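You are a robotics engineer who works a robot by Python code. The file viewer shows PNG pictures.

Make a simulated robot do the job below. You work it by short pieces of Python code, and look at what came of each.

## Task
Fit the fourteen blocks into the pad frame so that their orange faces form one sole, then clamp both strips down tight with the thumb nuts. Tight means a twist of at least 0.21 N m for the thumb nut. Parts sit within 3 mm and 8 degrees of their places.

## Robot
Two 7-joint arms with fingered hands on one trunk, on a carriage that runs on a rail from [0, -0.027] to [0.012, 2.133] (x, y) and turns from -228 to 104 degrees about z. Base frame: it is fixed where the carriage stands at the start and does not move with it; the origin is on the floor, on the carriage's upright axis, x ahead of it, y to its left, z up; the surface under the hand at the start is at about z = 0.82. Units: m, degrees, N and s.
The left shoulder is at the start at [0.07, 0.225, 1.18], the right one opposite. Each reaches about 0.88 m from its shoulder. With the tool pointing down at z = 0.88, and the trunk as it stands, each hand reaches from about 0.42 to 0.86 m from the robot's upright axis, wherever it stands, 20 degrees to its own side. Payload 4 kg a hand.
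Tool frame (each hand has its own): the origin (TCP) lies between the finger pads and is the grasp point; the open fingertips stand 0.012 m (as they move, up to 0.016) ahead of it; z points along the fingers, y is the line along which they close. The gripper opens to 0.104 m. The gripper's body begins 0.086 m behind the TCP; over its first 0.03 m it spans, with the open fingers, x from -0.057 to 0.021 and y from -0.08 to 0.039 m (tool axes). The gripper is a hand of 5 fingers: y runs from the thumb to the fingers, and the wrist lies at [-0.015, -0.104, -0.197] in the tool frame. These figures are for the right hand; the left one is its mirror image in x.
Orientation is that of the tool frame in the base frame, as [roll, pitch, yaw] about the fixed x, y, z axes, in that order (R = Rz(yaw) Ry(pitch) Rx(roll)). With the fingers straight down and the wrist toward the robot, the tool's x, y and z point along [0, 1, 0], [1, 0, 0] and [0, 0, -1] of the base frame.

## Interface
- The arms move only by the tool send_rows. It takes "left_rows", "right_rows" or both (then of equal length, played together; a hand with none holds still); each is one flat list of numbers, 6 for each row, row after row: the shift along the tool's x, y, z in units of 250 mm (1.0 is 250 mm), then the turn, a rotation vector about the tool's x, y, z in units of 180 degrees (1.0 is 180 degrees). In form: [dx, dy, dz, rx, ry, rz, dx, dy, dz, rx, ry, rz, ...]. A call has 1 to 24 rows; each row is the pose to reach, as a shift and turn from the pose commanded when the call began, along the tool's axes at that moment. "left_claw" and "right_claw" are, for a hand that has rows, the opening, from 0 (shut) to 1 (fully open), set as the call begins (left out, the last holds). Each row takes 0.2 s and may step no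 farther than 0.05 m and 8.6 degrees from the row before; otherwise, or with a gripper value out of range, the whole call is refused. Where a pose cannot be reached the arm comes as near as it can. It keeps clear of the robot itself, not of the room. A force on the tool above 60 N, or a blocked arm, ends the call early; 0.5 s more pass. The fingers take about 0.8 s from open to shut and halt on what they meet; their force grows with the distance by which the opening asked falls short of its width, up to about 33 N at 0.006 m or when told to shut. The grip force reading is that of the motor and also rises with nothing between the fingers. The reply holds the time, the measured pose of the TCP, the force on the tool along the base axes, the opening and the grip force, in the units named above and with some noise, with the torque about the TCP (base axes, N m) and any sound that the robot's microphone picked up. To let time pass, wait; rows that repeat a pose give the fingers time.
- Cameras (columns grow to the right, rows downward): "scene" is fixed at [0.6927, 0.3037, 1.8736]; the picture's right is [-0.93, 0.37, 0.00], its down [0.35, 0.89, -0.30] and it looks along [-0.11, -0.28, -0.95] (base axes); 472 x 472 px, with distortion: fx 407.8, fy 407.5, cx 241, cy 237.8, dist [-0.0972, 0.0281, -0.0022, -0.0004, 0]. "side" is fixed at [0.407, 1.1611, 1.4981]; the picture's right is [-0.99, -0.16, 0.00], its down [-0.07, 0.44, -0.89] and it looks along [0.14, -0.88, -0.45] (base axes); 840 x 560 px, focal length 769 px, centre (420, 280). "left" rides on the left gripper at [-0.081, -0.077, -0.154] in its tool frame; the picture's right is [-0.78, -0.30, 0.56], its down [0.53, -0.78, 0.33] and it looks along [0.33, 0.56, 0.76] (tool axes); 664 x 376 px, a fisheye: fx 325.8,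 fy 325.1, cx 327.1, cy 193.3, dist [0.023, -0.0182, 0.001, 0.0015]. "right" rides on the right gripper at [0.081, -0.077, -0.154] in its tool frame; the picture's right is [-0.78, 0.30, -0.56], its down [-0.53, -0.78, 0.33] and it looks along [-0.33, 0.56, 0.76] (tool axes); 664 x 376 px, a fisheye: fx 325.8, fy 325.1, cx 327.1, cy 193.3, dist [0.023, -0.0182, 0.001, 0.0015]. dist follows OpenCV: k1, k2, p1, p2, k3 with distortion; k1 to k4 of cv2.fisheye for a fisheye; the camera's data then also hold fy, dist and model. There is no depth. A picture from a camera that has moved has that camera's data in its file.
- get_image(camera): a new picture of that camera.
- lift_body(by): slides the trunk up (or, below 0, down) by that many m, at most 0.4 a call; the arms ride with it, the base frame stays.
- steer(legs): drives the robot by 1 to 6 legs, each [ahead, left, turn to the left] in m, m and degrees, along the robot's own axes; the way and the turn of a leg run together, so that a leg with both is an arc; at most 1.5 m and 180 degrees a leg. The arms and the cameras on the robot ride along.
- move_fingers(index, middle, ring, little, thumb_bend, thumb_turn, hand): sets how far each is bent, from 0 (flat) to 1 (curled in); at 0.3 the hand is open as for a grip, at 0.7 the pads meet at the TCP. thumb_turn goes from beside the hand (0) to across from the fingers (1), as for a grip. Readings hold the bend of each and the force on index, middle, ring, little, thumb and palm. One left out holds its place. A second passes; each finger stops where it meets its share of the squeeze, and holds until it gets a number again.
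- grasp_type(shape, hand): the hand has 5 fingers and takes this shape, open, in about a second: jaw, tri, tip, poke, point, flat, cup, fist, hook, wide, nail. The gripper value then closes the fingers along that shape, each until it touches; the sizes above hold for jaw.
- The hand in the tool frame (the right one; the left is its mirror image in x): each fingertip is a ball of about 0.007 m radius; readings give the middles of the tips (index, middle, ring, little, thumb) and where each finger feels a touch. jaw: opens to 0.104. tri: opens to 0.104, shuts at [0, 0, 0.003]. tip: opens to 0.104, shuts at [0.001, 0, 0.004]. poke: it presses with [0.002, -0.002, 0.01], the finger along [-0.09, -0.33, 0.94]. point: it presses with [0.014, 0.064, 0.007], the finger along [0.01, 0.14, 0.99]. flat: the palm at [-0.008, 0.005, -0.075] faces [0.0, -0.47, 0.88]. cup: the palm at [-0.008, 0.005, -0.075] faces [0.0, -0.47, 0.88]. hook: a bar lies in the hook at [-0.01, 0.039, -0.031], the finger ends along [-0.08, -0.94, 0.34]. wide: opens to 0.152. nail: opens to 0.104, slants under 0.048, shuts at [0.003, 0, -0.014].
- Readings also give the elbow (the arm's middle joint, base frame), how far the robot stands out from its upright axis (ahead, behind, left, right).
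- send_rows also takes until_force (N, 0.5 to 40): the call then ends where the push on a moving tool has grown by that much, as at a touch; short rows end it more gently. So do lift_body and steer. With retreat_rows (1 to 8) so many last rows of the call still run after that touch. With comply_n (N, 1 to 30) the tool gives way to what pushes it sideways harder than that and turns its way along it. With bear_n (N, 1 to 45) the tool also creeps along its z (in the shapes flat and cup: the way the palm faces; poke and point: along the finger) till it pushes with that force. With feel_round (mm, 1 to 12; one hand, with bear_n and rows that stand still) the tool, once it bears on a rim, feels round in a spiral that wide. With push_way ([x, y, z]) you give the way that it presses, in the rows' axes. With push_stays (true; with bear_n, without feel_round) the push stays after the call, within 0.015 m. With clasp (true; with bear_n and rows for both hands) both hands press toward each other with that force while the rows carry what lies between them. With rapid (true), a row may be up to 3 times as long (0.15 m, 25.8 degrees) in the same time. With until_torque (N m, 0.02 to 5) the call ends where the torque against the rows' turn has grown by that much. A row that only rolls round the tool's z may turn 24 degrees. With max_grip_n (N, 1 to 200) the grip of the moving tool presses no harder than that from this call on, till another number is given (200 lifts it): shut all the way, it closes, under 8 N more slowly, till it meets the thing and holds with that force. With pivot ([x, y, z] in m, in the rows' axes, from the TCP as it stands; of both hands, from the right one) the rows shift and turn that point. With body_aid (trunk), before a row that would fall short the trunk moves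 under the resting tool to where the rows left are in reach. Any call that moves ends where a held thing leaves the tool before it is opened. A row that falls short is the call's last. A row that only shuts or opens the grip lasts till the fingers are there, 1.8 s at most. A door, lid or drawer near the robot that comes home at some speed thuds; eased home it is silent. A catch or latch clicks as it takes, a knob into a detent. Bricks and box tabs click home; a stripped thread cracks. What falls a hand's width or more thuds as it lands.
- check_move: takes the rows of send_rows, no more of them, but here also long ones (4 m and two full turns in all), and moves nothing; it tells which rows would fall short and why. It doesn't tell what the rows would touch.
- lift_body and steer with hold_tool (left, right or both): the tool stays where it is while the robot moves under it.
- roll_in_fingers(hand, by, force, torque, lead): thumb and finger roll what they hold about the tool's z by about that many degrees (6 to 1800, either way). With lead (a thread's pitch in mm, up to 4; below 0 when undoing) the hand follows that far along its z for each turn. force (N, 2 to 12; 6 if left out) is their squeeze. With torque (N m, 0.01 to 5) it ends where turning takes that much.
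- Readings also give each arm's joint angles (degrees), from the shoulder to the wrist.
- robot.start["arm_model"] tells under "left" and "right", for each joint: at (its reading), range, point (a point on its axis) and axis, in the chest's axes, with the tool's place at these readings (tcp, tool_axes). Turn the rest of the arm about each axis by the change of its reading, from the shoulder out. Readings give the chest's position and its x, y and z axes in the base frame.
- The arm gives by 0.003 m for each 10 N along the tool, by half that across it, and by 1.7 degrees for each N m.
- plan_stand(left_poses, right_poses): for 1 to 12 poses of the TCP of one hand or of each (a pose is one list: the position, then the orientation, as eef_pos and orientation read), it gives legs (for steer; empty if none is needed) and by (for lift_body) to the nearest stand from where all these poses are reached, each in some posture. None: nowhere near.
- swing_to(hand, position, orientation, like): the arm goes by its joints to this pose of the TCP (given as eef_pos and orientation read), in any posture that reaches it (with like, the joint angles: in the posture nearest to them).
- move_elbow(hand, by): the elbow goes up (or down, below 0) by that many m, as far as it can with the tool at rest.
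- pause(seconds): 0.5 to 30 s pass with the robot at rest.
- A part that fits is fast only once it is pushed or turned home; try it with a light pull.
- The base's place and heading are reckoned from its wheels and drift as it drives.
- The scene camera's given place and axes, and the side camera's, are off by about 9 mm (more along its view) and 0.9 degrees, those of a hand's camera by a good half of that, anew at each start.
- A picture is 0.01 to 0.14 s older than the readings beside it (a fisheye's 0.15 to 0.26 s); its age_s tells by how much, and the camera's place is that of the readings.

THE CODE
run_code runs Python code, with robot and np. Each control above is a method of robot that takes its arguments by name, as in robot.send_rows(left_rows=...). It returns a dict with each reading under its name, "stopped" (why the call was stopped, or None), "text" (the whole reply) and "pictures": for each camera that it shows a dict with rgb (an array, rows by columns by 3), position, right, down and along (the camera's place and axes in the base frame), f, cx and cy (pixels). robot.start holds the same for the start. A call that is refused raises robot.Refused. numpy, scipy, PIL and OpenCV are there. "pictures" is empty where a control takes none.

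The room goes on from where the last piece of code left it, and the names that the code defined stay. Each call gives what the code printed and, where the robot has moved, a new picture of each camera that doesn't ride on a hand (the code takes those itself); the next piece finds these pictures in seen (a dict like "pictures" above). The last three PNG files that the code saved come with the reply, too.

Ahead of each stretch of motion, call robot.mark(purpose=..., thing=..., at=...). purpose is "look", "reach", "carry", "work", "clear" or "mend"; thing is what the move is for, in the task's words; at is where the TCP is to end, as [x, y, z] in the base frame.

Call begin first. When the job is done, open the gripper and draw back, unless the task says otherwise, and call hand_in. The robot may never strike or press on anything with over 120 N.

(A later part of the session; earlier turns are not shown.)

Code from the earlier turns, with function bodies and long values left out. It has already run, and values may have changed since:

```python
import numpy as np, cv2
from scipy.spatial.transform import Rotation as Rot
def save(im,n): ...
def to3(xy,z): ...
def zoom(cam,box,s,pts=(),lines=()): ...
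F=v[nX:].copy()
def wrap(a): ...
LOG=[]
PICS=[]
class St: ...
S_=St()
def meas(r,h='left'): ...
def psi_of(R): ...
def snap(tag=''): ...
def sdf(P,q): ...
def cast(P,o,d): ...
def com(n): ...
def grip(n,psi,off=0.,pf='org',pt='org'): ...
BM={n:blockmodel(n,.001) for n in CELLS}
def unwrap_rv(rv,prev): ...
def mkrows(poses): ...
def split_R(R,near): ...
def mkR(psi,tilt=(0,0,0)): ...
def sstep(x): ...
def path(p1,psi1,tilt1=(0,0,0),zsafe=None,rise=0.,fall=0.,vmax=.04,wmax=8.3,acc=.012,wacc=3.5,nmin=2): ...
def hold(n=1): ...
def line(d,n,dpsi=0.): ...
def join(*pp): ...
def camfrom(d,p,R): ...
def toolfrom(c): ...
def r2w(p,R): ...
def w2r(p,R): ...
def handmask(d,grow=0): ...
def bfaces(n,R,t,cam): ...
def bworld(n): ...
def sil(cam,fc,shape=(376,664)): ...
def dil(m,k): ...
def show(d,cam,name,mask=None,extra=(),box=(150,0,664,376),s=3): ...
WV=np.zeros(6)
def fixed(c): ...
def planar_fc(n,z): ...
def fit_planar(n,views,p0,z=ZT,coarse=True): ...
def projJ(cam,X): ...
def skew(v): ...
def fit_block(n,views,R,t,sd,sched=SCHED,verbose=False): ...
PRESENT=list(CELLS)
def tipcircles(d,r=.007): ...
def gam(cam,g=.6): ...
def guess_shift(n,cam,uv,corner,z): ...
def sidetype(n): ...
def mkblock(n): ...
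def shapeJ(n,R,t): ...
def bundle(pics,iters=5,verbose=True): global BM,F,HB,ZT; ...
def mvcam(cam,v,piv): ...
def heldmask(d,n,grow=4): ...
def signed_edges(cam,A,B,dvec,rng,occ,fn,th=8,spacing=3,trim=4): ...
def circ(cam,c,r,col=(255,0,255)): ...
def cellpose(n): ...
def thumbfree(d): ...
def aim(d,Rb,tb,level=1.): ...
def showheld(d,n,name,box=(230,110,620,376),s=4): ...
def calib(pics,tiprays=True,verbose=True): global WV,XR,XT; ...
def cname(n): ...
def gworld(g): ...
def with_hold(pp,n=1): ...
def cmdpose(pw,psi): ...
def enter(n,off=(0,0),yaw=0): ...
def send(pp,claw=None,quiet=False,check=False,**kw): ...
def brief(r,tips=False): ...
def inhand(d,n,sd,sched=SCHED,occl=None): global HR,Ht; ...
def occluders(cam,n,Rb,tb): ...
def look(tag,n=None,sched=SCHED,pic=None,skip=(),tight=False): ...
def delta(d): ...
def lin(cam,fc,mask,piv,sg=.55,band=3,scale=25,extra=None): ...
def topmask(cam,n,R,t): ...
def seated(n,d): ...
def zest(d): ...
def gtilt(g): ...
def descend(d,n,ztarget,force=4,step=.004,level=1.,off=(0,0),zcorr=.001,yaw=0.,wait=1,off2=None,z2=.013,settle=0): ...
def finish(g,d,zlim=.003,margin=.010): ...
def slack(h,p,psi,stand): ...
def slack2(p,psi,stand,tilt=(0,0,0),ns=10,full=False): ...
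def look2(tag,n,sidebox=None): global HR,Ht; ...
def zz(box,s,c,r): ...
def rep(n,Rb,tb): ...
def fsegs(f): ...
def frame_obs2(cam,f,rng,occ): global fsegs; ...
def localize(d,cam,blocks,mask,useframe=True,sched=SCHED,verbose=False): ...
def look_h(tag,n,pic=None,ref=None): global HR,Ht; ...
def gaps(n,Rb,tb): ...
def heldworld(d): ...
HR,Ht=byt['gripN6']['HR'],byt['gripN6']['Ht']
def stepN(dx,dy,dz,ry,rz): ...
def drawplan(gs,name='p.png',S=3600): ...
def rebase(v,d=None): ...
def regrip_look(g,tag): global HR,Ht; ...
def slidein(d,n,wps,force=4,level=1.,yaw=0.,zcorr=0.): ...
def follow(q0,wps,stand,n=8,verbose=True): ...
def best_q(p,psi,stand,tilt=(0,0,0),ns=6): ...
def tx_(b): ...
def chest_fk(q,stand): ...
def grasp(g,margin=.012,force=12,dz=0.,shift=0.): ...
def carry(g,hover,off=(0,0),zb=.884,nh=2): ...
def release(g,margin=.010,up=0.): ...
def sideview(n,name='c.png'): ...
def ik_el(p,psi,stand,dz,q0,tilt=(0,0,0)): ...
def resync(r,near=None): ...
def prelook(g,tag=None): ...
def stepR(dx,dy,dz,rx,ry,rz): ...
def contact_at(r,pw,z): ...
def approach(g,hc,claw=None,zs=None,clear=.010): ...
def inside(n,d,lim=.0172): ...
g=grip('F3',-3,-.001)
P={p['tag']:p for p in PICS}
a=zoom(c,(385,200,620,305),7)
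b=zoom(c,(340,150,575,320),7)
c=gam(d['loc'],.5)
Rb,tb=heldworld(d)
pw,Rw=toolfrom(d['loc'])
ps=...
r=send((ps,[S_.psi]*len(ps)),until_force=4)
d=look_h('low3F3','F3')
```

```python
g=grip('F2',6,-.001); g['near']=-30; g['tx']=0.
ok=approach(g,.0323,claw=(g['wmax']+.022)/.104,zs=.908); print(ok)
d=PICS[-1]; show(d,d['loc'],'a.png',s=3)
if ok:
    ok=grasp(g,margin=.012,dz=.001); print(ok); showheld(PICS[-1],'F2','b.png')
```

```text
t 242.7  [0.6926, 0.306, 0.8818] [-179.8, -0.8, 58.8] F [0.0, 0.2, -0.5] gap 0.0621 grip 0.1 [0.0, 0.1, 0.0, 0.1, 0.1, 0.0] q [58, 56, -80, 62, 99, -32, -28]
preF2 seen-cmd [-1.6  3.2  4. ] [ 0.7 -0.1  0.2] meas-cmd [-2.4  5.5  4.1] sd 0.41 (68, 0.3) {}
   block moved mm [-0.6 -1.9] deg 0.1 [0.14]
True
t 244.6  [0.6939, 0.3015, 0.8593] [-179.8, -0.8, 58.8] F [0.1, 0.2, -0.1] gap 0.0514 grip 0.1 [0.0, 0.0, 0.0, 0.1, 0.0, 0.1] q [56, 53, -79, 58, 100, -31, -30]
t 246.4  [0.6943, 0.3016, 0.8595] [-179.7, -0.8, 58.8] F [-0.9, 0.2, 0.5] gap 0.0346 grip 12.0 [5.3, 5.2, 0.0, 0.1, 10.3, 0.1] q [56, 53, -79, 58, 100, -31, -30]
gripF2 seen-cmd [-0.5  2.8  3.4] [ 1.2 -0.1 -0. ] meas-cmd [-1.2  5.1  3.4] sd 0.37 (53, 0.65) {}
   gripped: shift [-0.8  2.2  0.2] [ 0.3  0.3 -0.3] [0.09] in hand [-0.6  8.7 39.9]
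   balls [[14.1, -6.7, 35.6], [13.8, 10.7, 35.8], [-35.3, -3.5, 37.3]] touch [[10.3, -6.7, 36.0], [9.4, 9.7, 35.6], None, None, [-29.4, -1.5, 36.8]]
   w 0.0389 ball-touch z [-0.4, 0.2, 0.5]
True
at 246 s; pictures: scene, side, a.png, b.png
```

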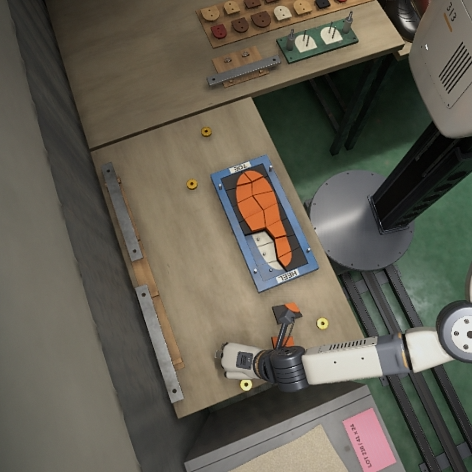

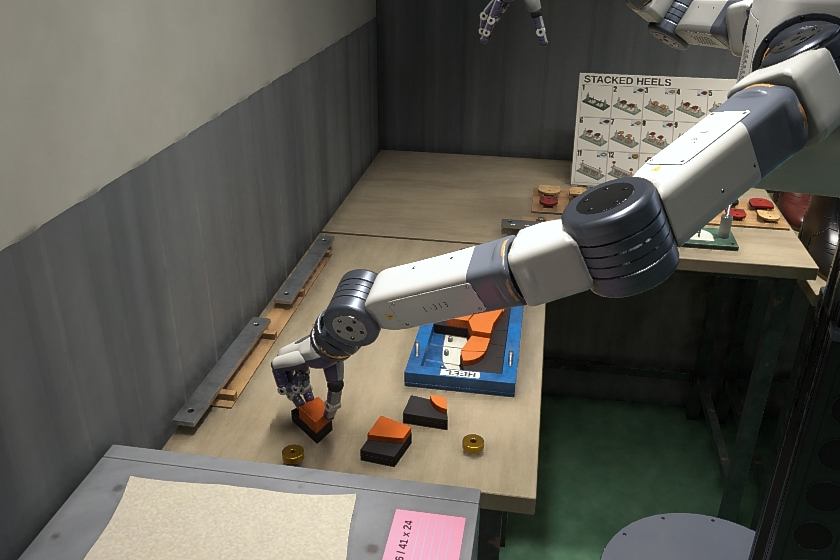

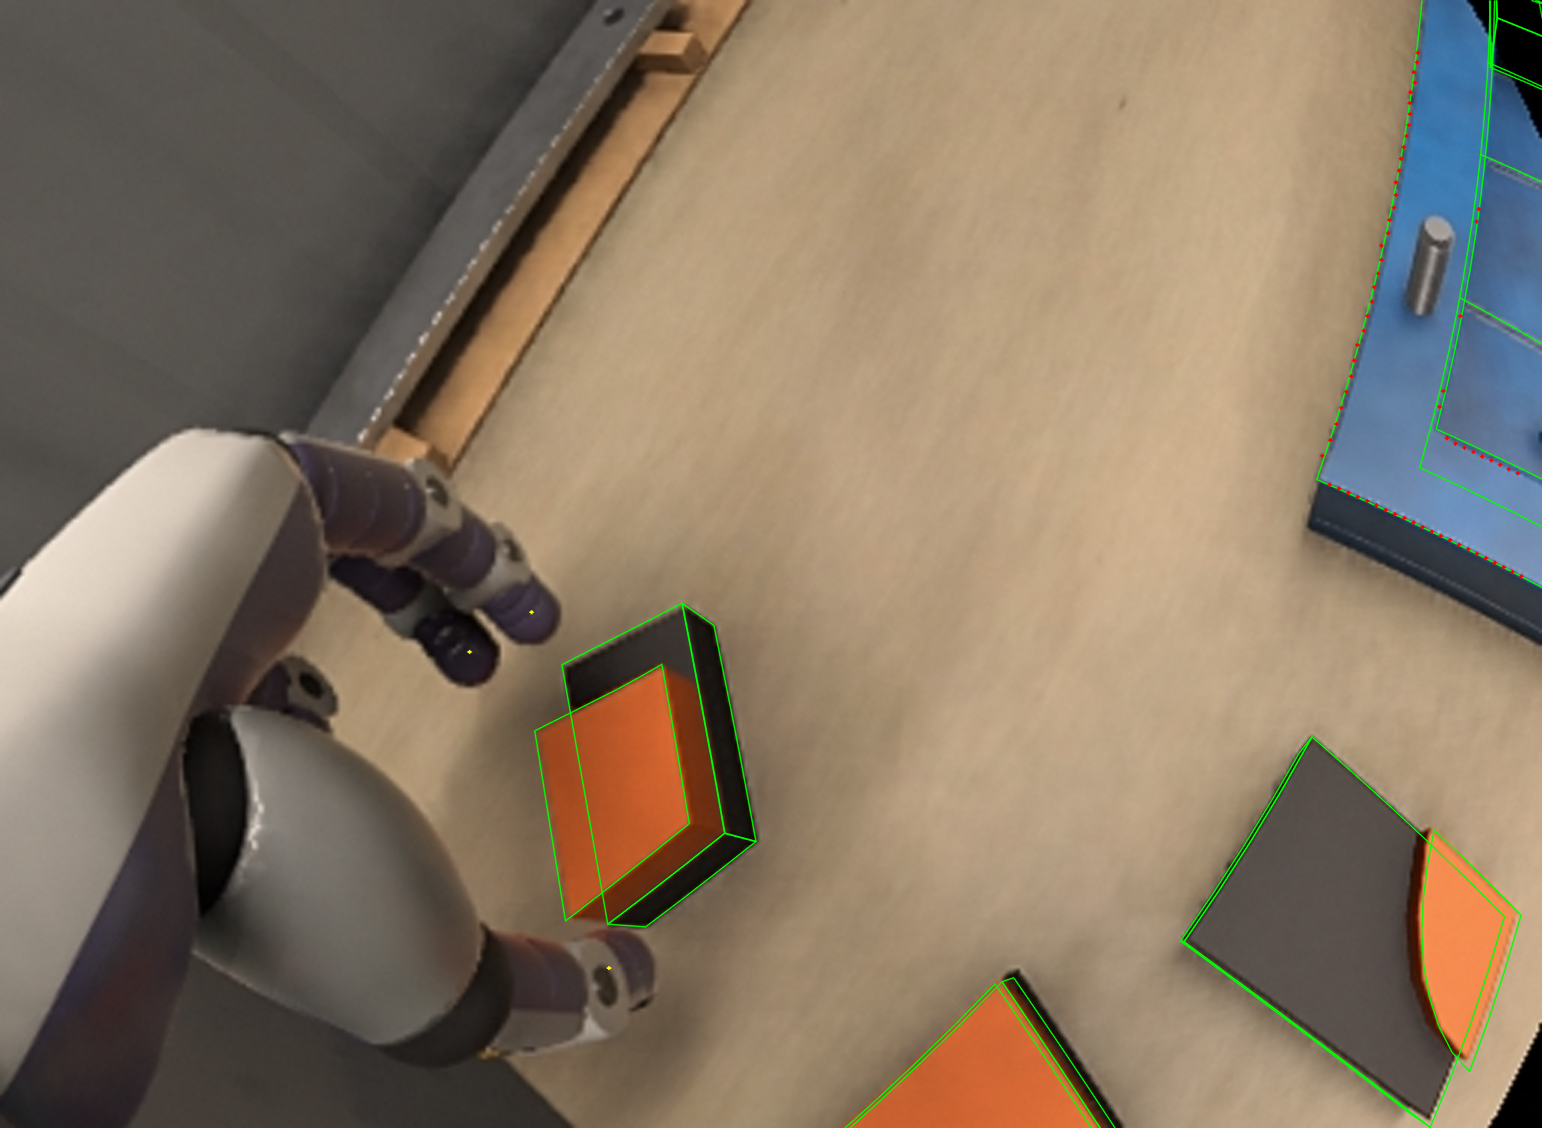

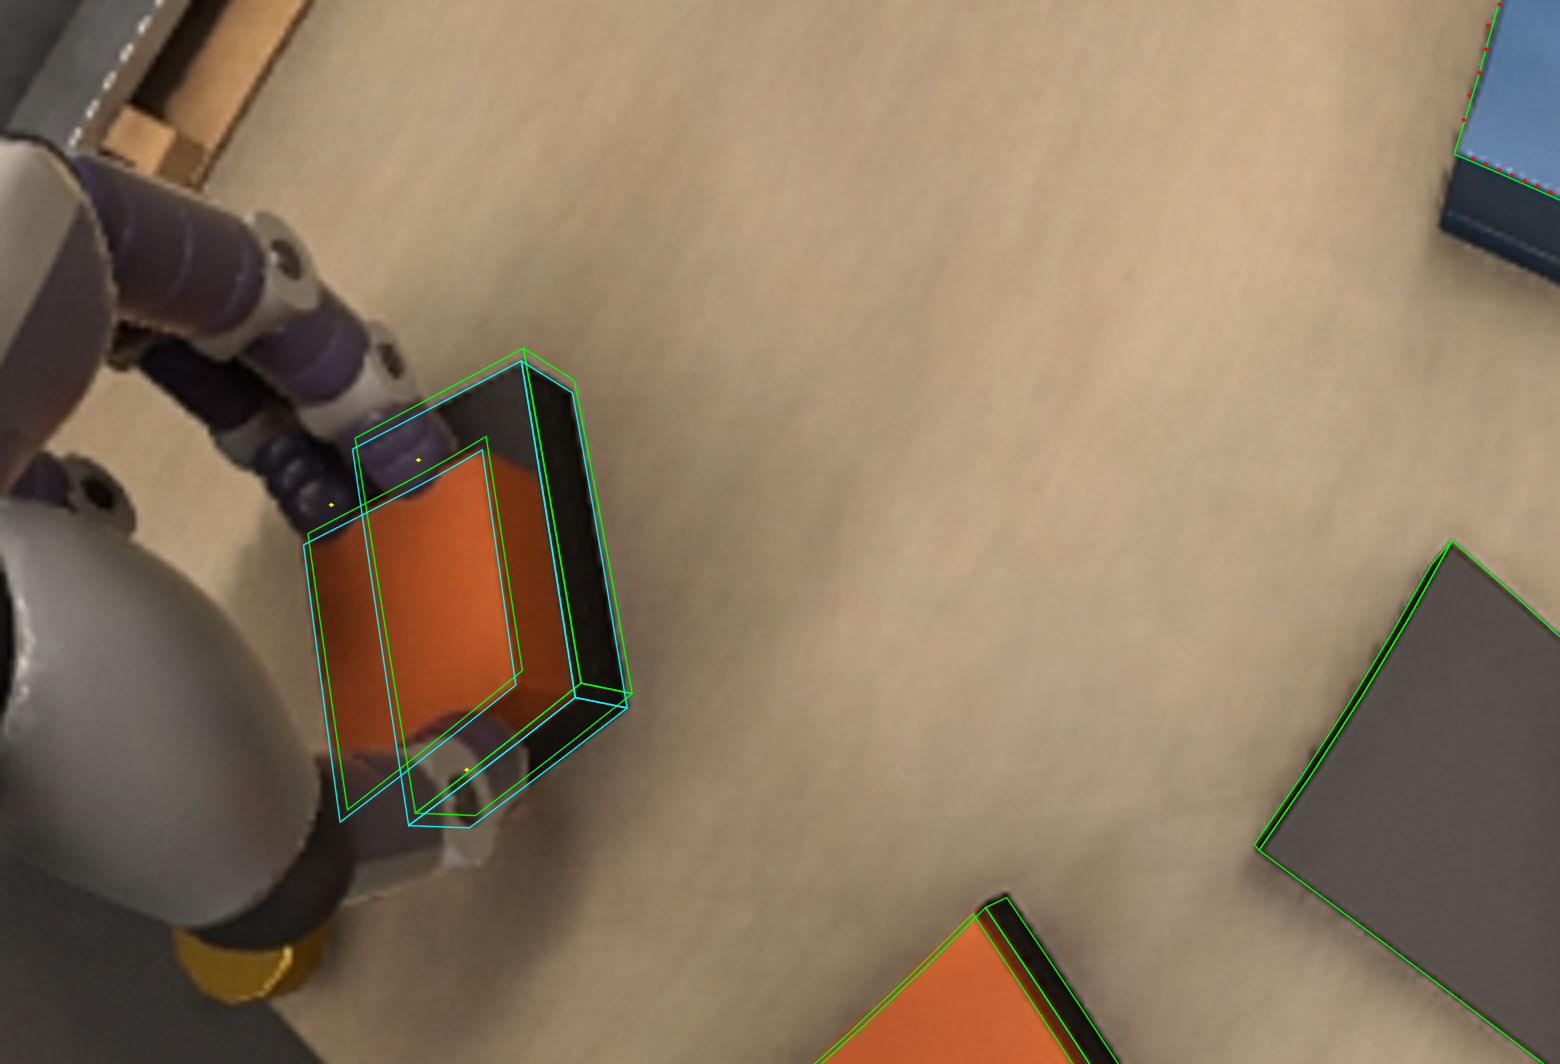

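```python
def trueup(d,zt=0.,k=1.):
    "take the commanded pose from what is seen and measured, in free air"
    pw,Rw=toolfrom(d['loc']); e=pw-r2w(d['pc'],d['Rc'])[0]; e[2]=.5*(e[2]+(d['pm']-d['pc'])[2]-.0008)-zt
    rebase(k*e*1000,d); S_.R=meas(S_.r)[1]; d['Rc']=S_.R.copy(); S_.psi=S_.psi+wrap(psi_of(S_.R)-S_.psi); S_.off=.5*(meas(S_.r)[0]-S_.p)+.5*np.array([-.001,.0015,.0005])
d=PICS[-1]; trueup(d); print(S_.p,S_.off)
robot.mark(purpose='mend',thing=cname('F2'),at=[float(x) for x in S_.p-[0,0,.004]])
r=send(hold(1),claw=.047/.104)
r=send(with_hold(line([0,0,-.0042],2)),until_force=4)
r=send(hold(2),claw=0,max_grip_n=12)
if r['left_finger forces'][4]<8: r=send(hold(1),claw=0,max_grip_n=12)
d=regrip_look(g,'grip2F2'); showheld(d,'F2','b.png')
```

```text
[0.695  0.2993 0.8591] [-0.0008  0.0019  0.0005]
t 247.7  [0.6944, 0.3016, 0.8597] [-179.8, -0.8, 58.8] F [0.4, 0.3, 0.0] gap 0.0468 grip 0.0 [0.1, 0.1, 0.0, 0.1, 0.0, 0.0] q [56, 53, -79, 58, 100, -31, -30]
t 248.5  [0.6938, 0.2997, 0.8552] [-179.8, -0.8, 58.8] F [-0.4, -0.4, 0.4] gap 0.0468 grip 0.0 [0.0, 0.0, 0.1, 0.0, 0.0, 0.1] q [55, 53, -79, 58, 100, -31, -31]
t 250.2  [0.6939, 0.2998, 0.8551] [-179.8, -0.8, 58.8] F [0.0, 0.4, -0.3] gap 0.034 grip 12.0 [5.4, 5.9, 0.1, 0.1, 11.4, 0.0] q [55, 53, -79, 58, 100, -31, -31]
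grip2F2 seen-cmd [-0.7  0.5 -0.1] [ 0.3 -0.  -0.1] meas-cmd [-1.1  0.5  0.2] sd 0.36 (54, 0.67) {}
   gripped: shift [-0.8  3.1  0.3] [ 0.3  0.3 -0.6] [0.11] in hand [ 0.1  9.  35.2]
   balls [[14.9, -8.2, 29.9], [14.2, 10.1, 31.5], [-34.1, -4.5, 32.1]] touch [[10.5, -7.2, 31.2], [9.3, 9.6, 31.4], None, None, [-28.7, -3.0, 32.0]]
at 250 s; pictures: scene, side, b.png
```

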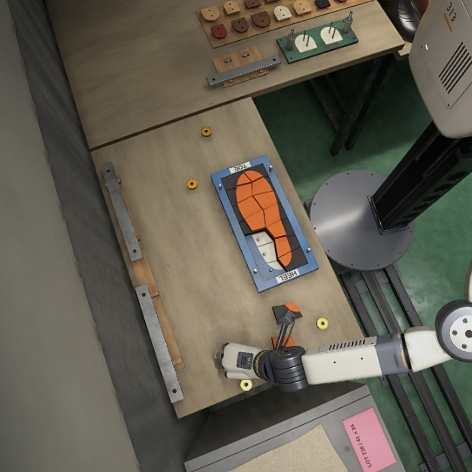

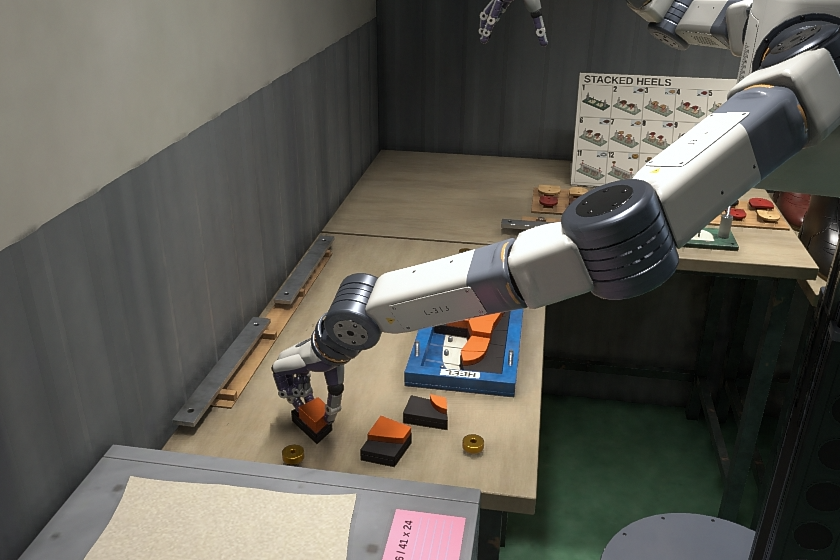

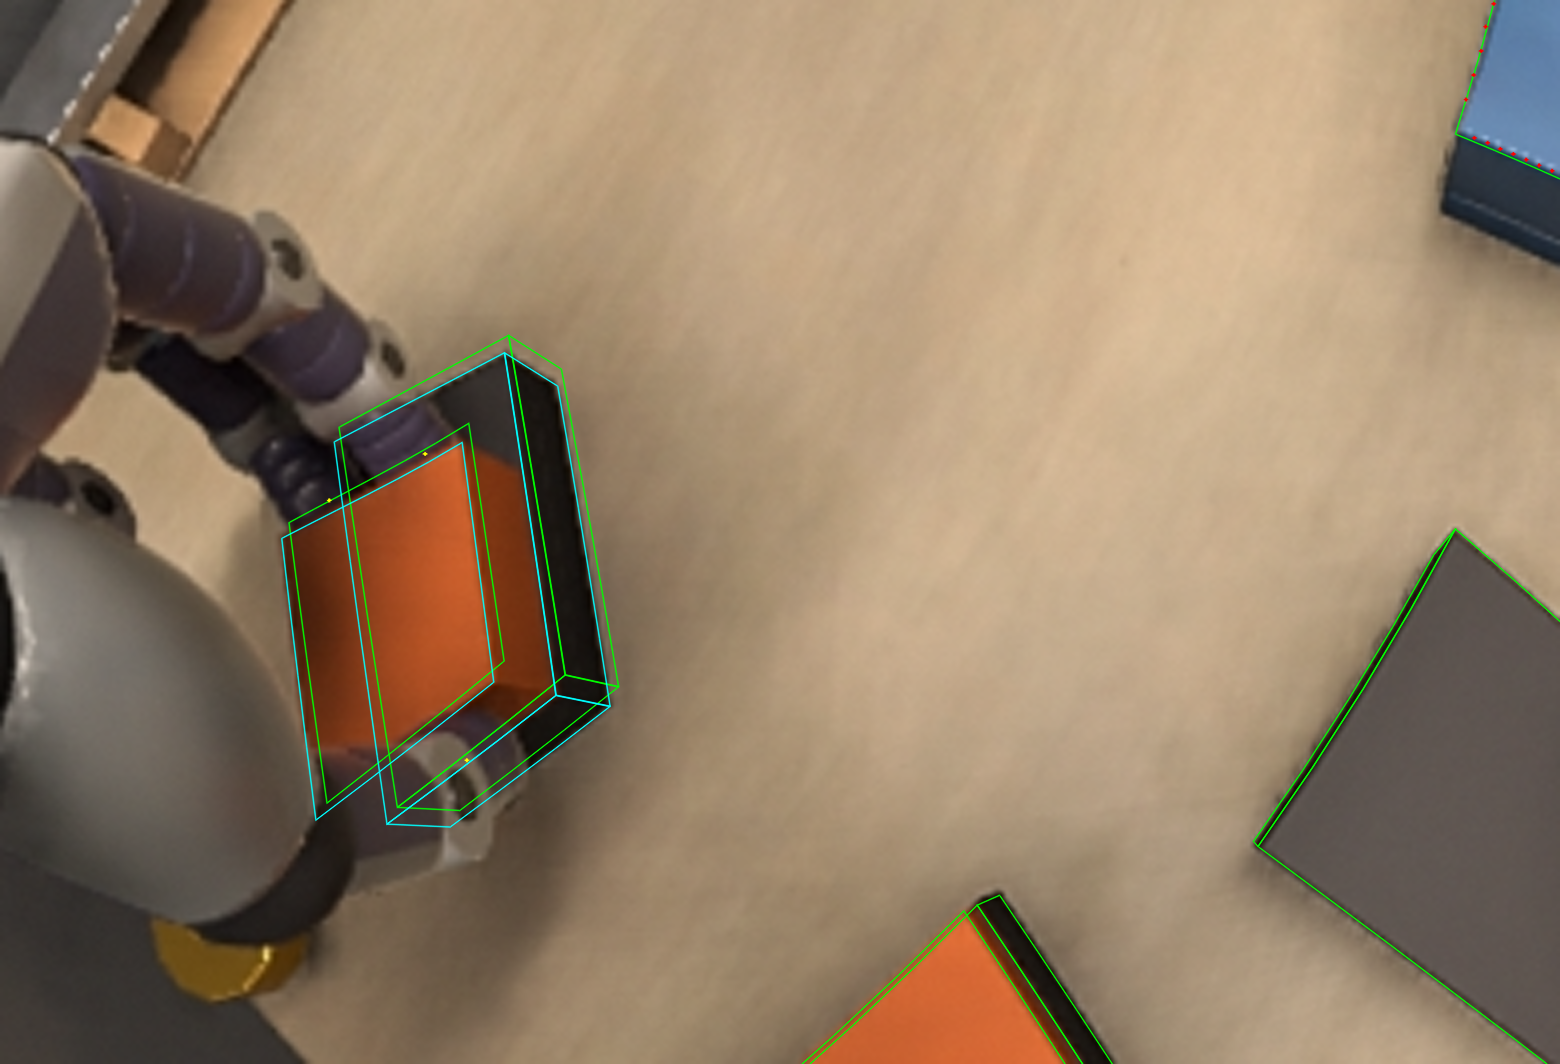

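```python
def RV(v): return Rot.from_rotvec(np.radians(v)).as_matrix()
def carry(g,hover,off=(0,0),zb=.884,nh=2,rv=(0,0,0)):
    n=g['n']; Rc,tc=cellpose(n); Rt=RV(rv)@Rc@HR.T; pt=tc+np.r_[off,hover]-Rt@Ht
    p,R=w2r(pt,Rt); psi,tilt=split_R(R,g['psi']); robot.mark(purpose='carry',thing=cname(n),at=[float(x) for x in p-[0,0,hover]])
    pp=with_hold(path(p,psi,tilt,zsafe=zb-WV[2]+Ht[2]+.002,acc=.010),nh)
    r=send(pp,check=True)
    if n in PRESENT: PRESENT.remove(n)
    d=look_h('hov'+n,n); print(gaps(n,*heldworld(d))); return d
def slide6(d,n,wps,force=4):
    "rows of (x,y,z mm, rx,ry,rz deg) of the held block from its seat"
    Rc,tc=cellpose(n); poses=[]; ps=[]
    for w in wps:
        p,psi,tilt=aim(d,RV(w[3:])@Rc,tc+np.array(w[:3])/1000); poses.append((p,mkR(psi,tilt))); ps.append(psi)
    return send((poses,ps),until_force=force)
d=carry(g,.046,off=(.0015,.003),rv=(0,3,0)); showheld(d,'F2','a.png')
Rc,tc=cellpose('F2')
for ox in (-.001,0,.0008):
    for oy in (0,.001,.002,.003): print(ox,oy,gaps('F2',Rc,tc+[ox,oy,0]))
for k in ('F3','N2','N1'):
    R,t=bworld(k); print(k,(((to3(BM[k]['base'],0)@R.T+t)[:,:2]-F[:2])*1000).round(1).tolist())
```

```text
t 253.5  [0.5301, 0.0425, 0.9114] [-177.3, -1.2, 96.5] F [-0.4, -0.8, -1.4] gap 0.0334 grip 11.7 [5.1, 6.0, 0.1, 0.0, 11.1, 0.0] q [56, 40, -85, 110, 25, -83, 90]
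hovF2 seen-cmd [-0.4 -0.3  1. ] [-0.2 -0.3  0.2] meas-cmd [-2.4  1.1  2.3] sd 0.36 (136, 0.06) {}
   block-cell mm [ 0.86  1.85 47.01] deg [-0.64  3.27 -0.24] in hand [-0.6  8.5 35.3] turned [ 0.6 -0.4  0.4] cost [0.13, 0.14]
{'wall': 0.1, 'N2': 3.3, 'F3': 1.2}
-0.001 0 {'wall': 2.0, 'N2': 0.9, 'F3': -0.7}
-0.001 0.001 {'wall': 2.0, 'N2': 1.1, 'F3': 0.3}
-0.001 0.002 {'wall': 2.0, 'N2': 1.4, 'F3': 1.3}
-0.001 0.003 {'wall': 2.0, 'N2': 1.7, 'F3': 2.3}
0 0 {'wall': 1.0, 'N2': 1.8, 'F3': -0.6}
0 0.001 {'wall': 1.0, 'N2': 2.1, 'F3': 0.4}
0 0.002 {'wall': 1.0, 'N2': 2.4, 'F3': 1.4}
0 0.003 {'wall': 1.0, 'N2': 2.7, 'F3': 2.4}
0.0008 0 {'wall': 0.2, 'N2': 2.6, 'F3': -0.5}
0.0008 0.001 {'wall': 0.2, 'N2': 2.9, 'F3': 0.5}
0.0008 0.002 {'wall': 0.2, 'N2': 3.2, 'F3': 1.5}
0.0008 0.003 {'wall': 0.2, 'N2': 3.4, 'F3': 2.5}
F3 [[5.6, 26.3], [-6.4, -20.3], [64.0, -13.2], [63.0, 21.2]]
N2 [[-62.8, 69.8], [-63.2, 20.6], [3.3, 27.7], [-7.0, 62.4]]
N1 [[-62.7, 104.5], [-62.8, 70.8], [-7.0, 63.8], [6.0, 113.3]]
at 254 s; pictures: scene, side, a.png
```

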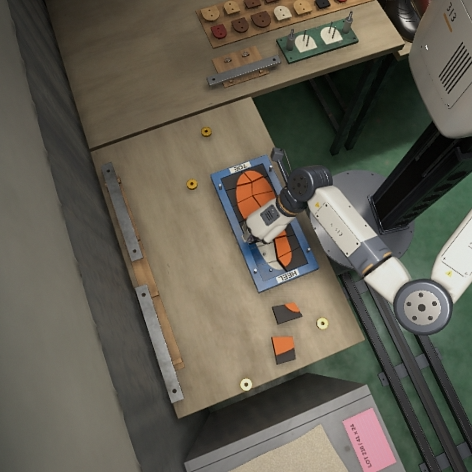

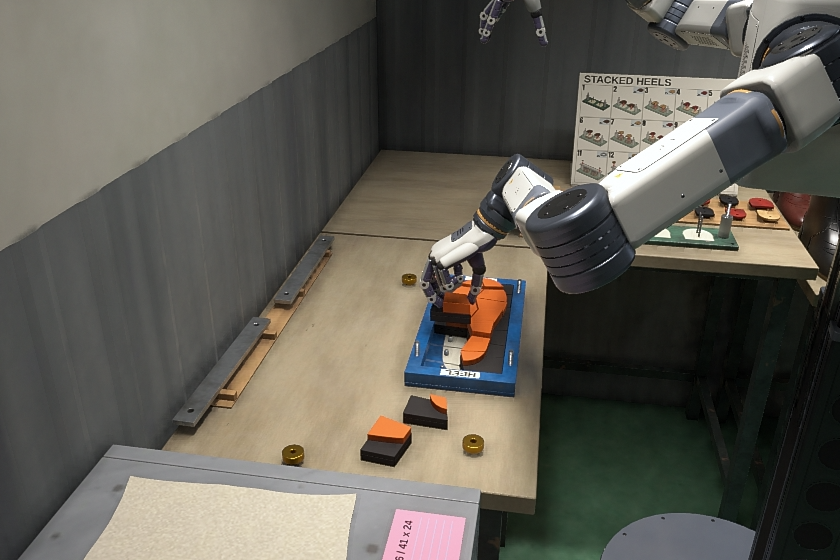

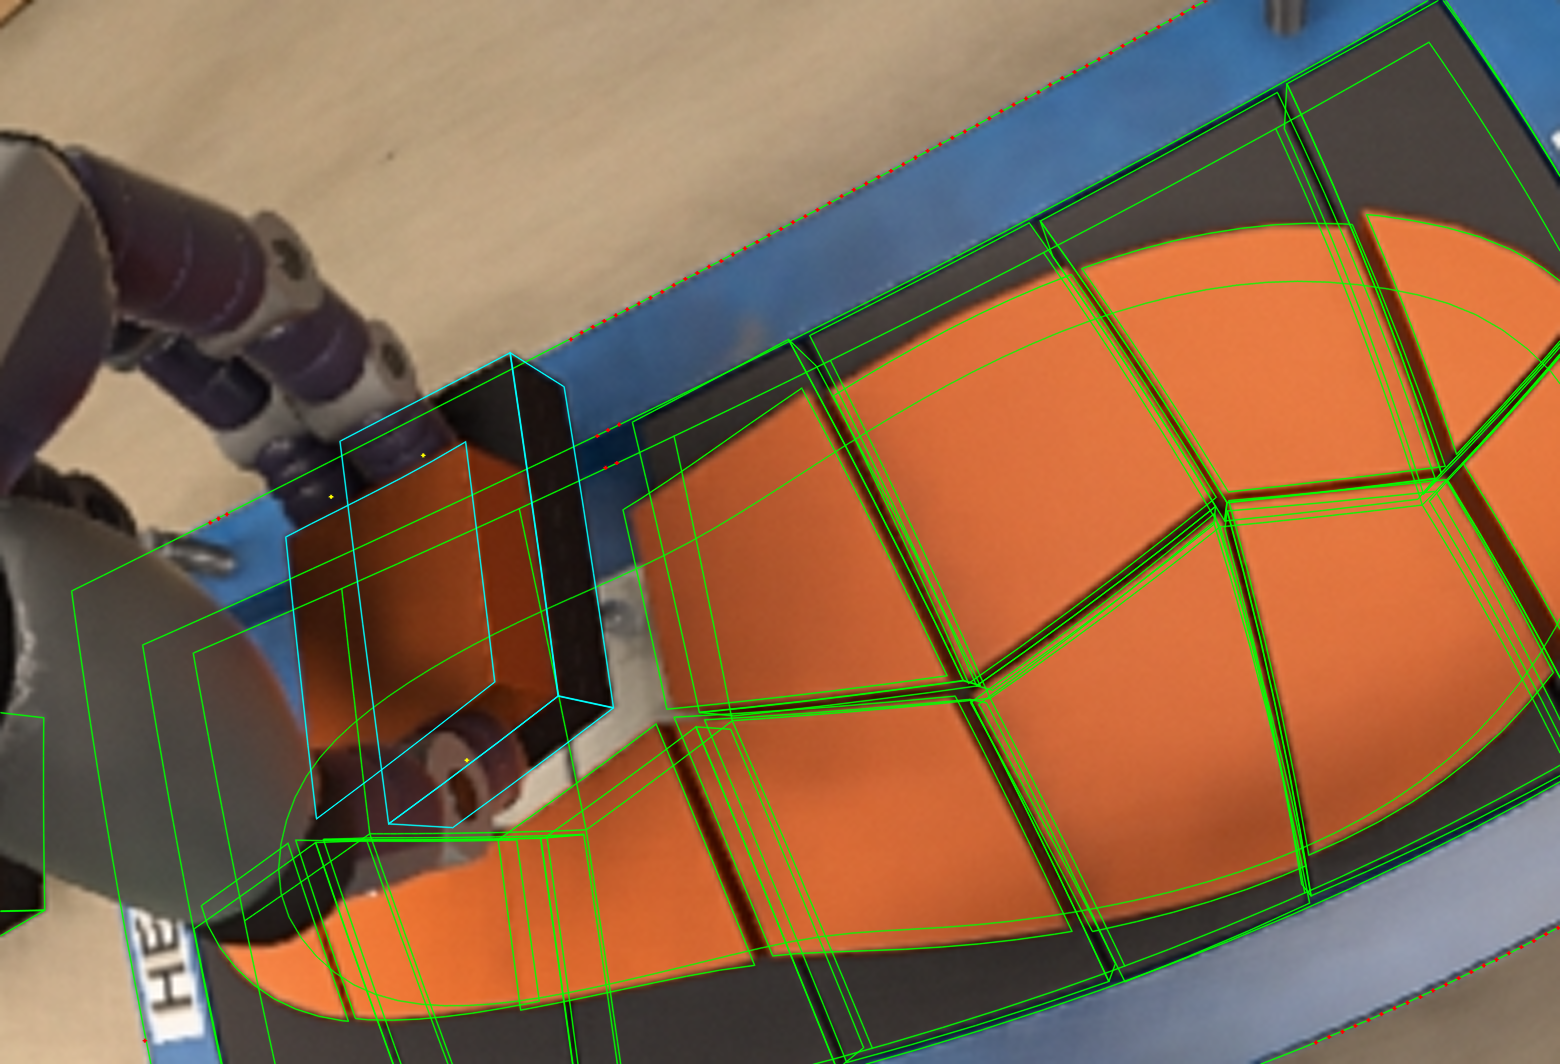

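```python
r=slide6(d,'F2',[(.9,2.3,42.5,0,3,0),(.9,2.3,37.5,0,3,0),(.8,2.3,32.5,0,3,0),(.3,2.2,27.5,0,3,0),(-.5,2.,23.5,0,3,0),(-.7,2.,20.3,0,3,0),(-.7,2.,17.9,0,3,0),(.5,2.,17.1,0,3,0),(.9,1.8,16.,0,2.8,0),(.7,1.2,14.2,0,2,0),(.3,.4,12.6,0,1.4,0),(.3,.4,12.6,0,1.4,0)]); print(r['left_moment'])
d=look_h('lowF2','F2'); print(gaps('F2',*heldworld(d))); rep('F2',*heldworld(d)); showheld(d,'F2','a.png')
if inside('F2',d,.0165):
    d2,e=release(g,.006,.001); show(d2,d2['loc'],'b.png',box=(230,110,620,376),s=4); sideview('F2')
```

```text
t 256.1  [0.5285, 0.0404, 0.877] [-178.9, -1.4, 97.0] F [0.4, -0.4, -0.3] gap 0.0334 grip 11.8 [5.2, 6.1, 0.0, 0.1, 12.9, 0.1] q [54, 38, -88, 106, 20, -81, 93]
[-0.01, 0.03, -0.01]
lowF2 seen-cmd [0.1 0.5 1.4] [-0.3  0.   0.2] meas-cmd [-2.3  0.9  2.5] sd 0.37 (131, 0.05) {}
   block-cell mm [ 0.41  1.05 12.9 ] deg [-0.14  1.88 -0.05] in hand [-0.6  8.3 35.3] turned [0.1 0.  0.1] cost [0.08, 0.08]
{'wall': 0.6, 'N2': 2.6, 'F3': 0.5}
[ 0.4  1.  12.9] [-0.1  1.9 -0.1] foot [[-4.5, 63.0, 14.0], [5.9, 28.7, 13.8], [63.2, 21.7, 11.9], [63.3, 58.0, 11.8]] top [[-3.9, 63.0, 32.7], [6.6, 28.7, 32.5], [63.8, 21.7, 30.6], [63.9, 58.0, 30.5]]
t 257.5  [0.5297, 0.0419, 0.877] [-179.0, -1.5, 97.0] F [-0.6, 0.4, 0.4] gap 0.0468 grip 0.0 [0.0, 0.0, 0.0, 0.1, 0.0, 0.0] q [54, 38, -88, 106, 20, -81, 93]
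relF2 seen-cmd [ 0.4 -0.3  1.1] [-0.2 -0.1  0.3] meas-cmd [-1.1  2.4  1.5] sd 0.37 (153, 0.07) {}
   seated? F2 flat: [-0.3  1.2 -0. ] 1.0 0.19  on the pin: [-4.6  2.2  9. ] 0.15
at 257 s; pictures: scene, side, a.png, b.png, c.png
```

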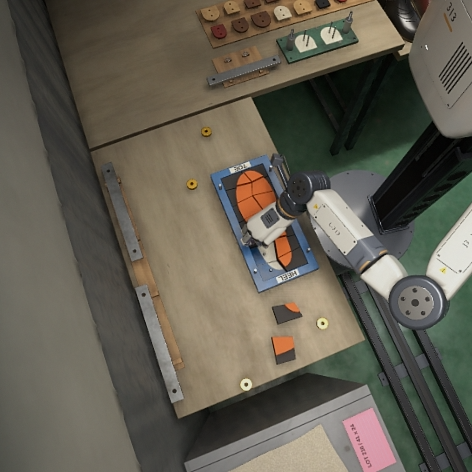

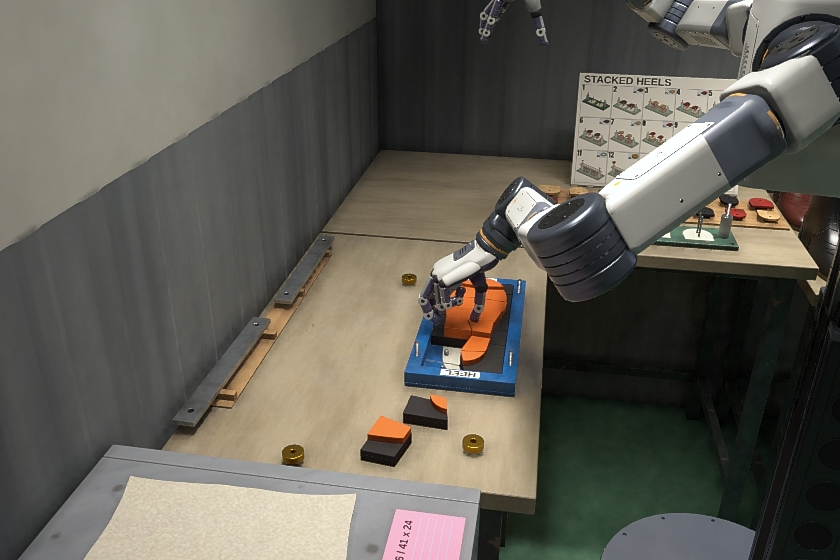

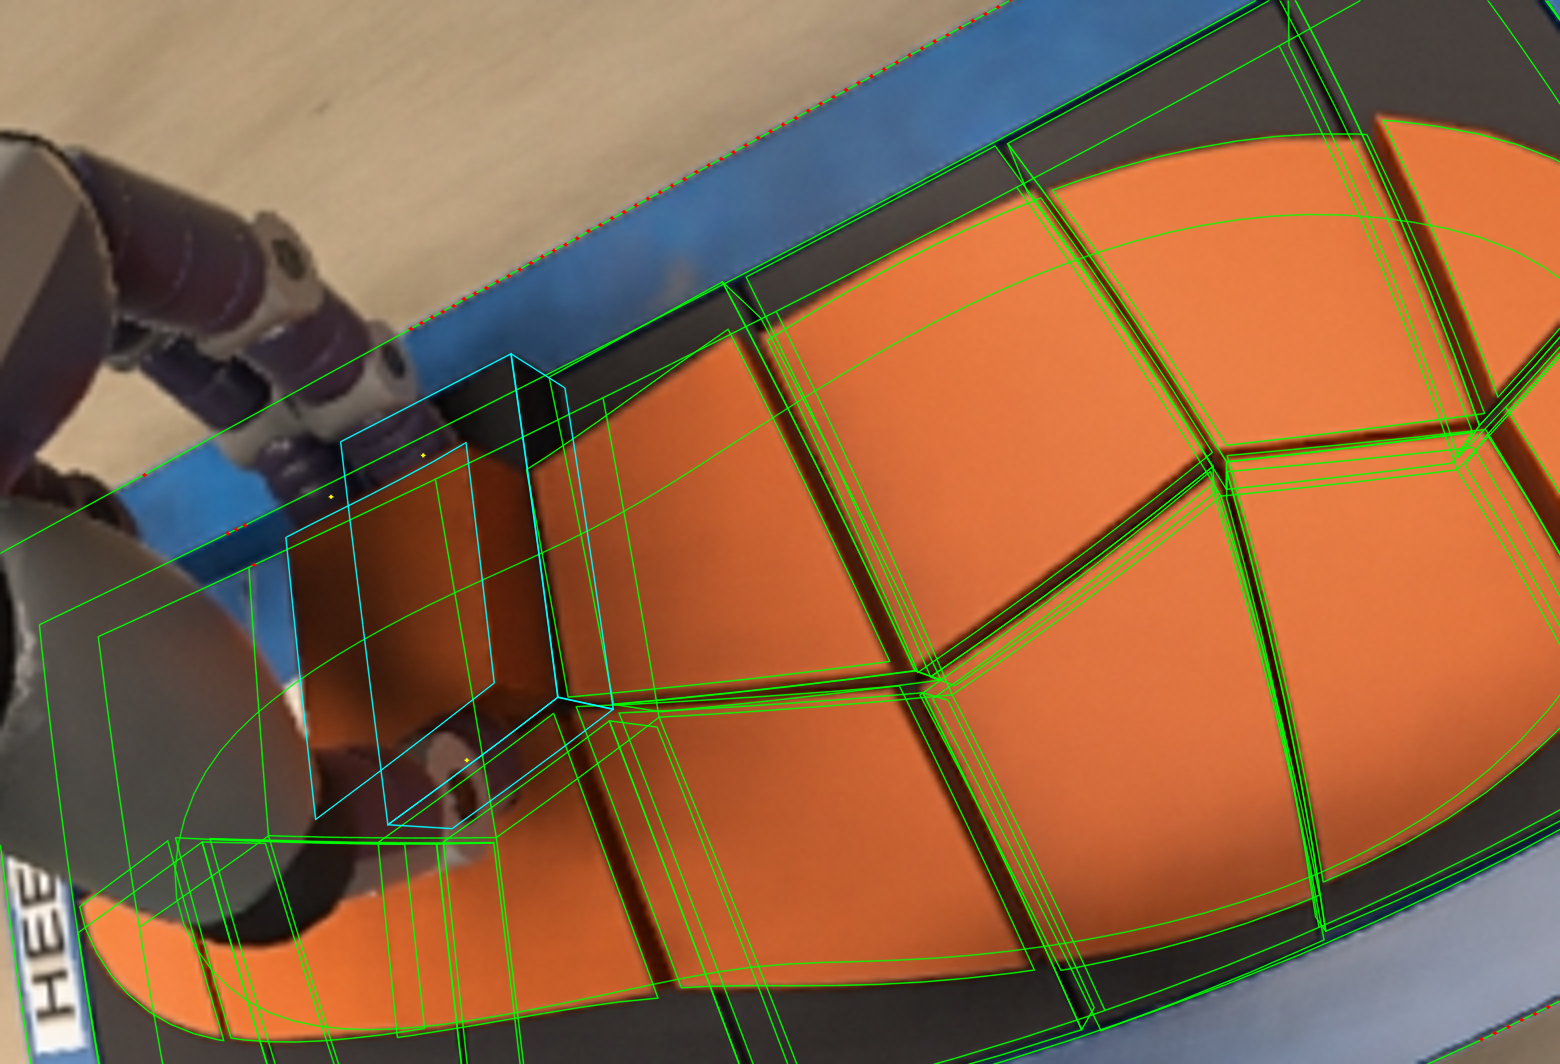

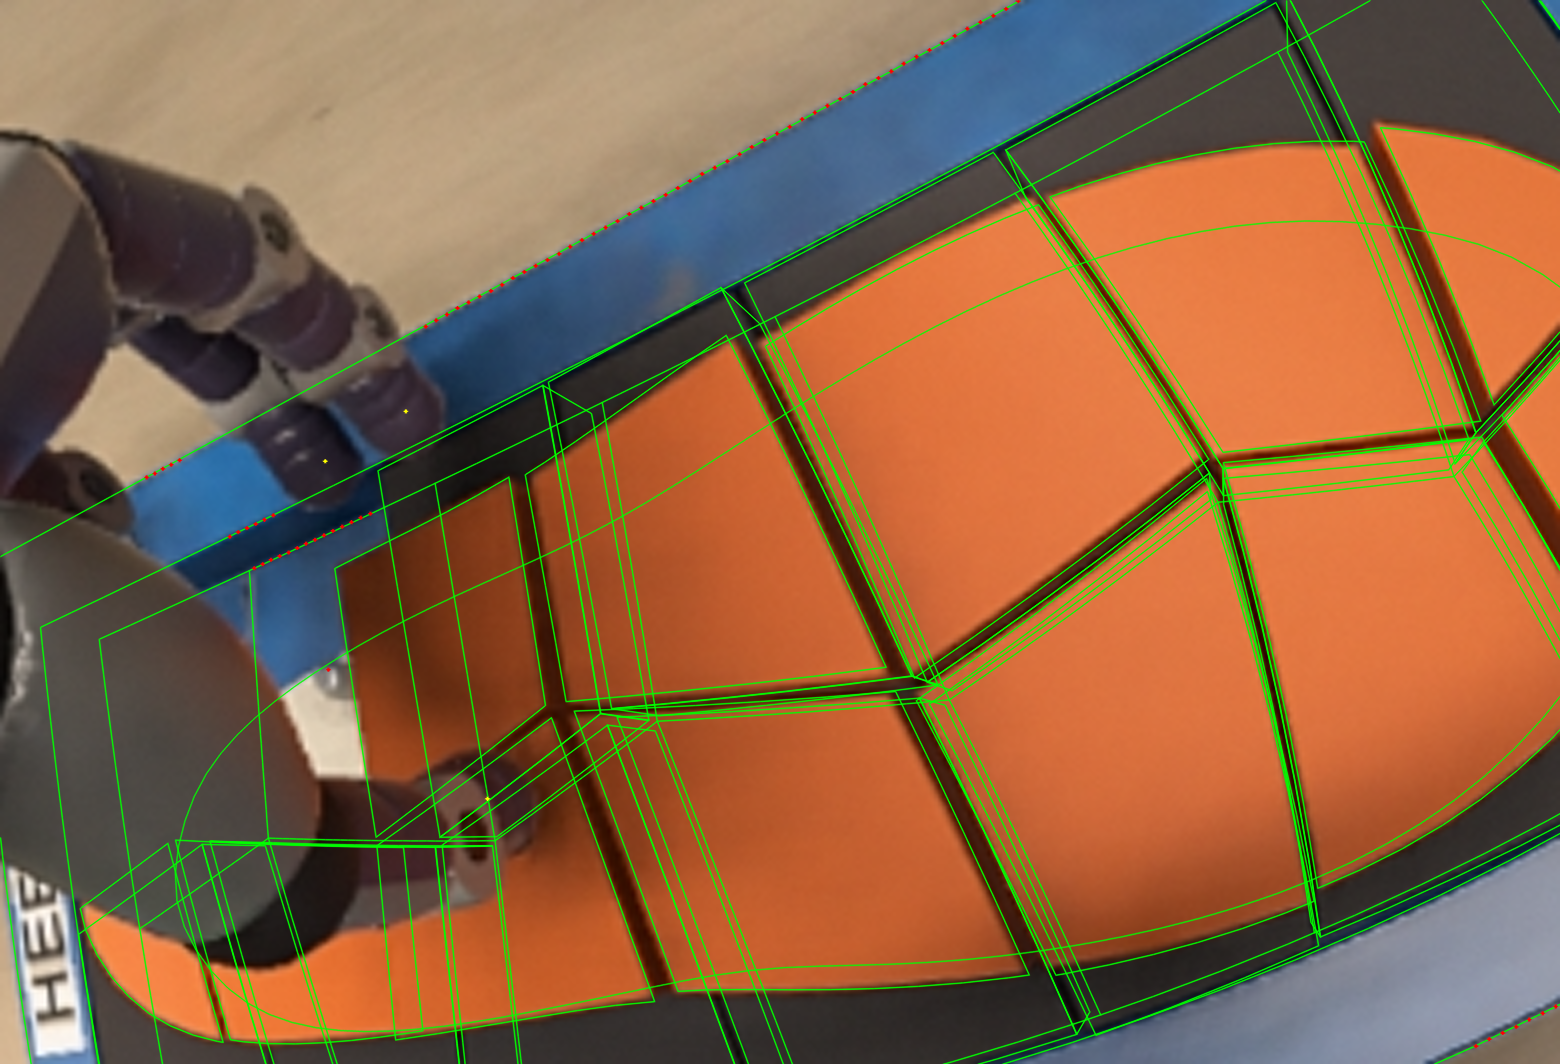

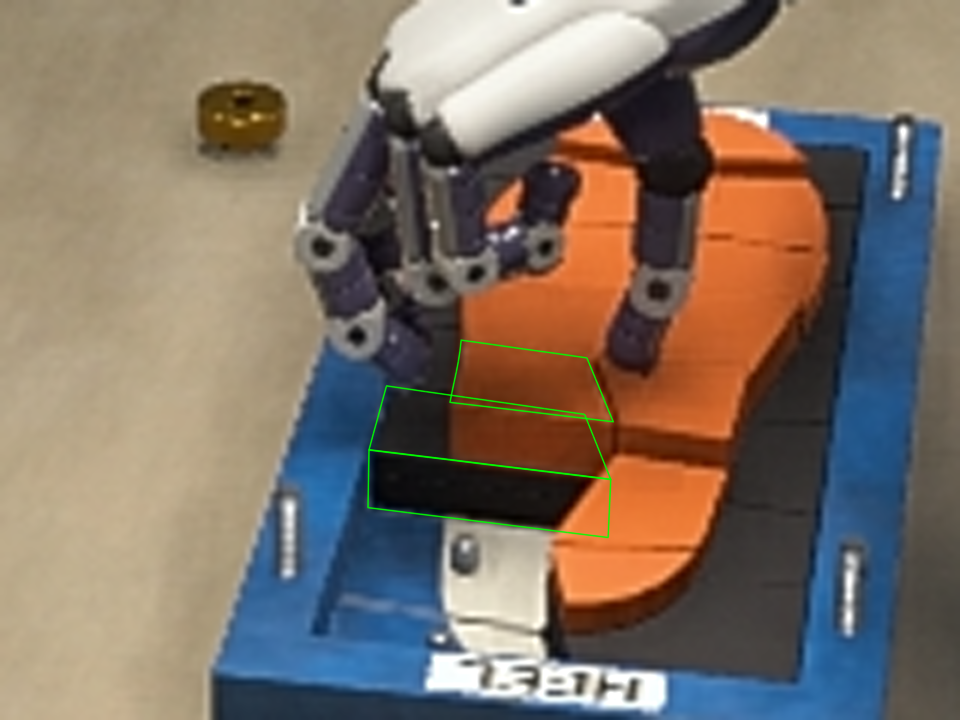

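```python
for ps in (-90,-93.5,-97):
    g_=grip('F0',ps,0,'base','base'); print(ps,g_['ang'],round(g_['w'],4),((g_['balls']+BM['F0']['c'])*1000).round(1).tolist())
g=grip('F0',-93.5,0,'base','base'); g['near']=-95; g['tx']=0.
ok=approach(g,.0140,claw=(g['wmax']+.022)/.104,zs=.905); print(ok)
d=PICS[-1]; show(d,d['loc'],'a.png',s=3)
```

```text
-90 [-7, -7, 0] 0.0418 [[22.9, 106.0], [39.9, 103.8], [31.4, 160.7]]
-93.5 [-4, -4, 4] 0.0417 [[21.3, 106.2], [38.2, 104.1], [33.1, 160.8]]
-97 [0, 0, 7] 0.0417 [[19.6, 106.5], [36.5, 104.3], [34.9, 160.7]]
t 261.6  [0.5417, 0.2493, 0.8697] [180.0, -0.2, -8.3] F [-0.6, 0.4, 0.2] gap 0.064 grip 0.1 [0.0, 0.1, 0.1, 0.0, 0.1, 0.0] q [64, 61, -95, 74, 128, -57, -98]
preF0 seen-cmd [-2.9  0.8  1. ] [-0.  -0.2  0.2] meas-cmd [-2.4  1.1  0.6] sd 0.32 (132, 0.13) {}
   block moved mm [-0.2  0.3] deg 0.2 [0.17]
True
at 262 s; pictures: scene, side, a.png
```

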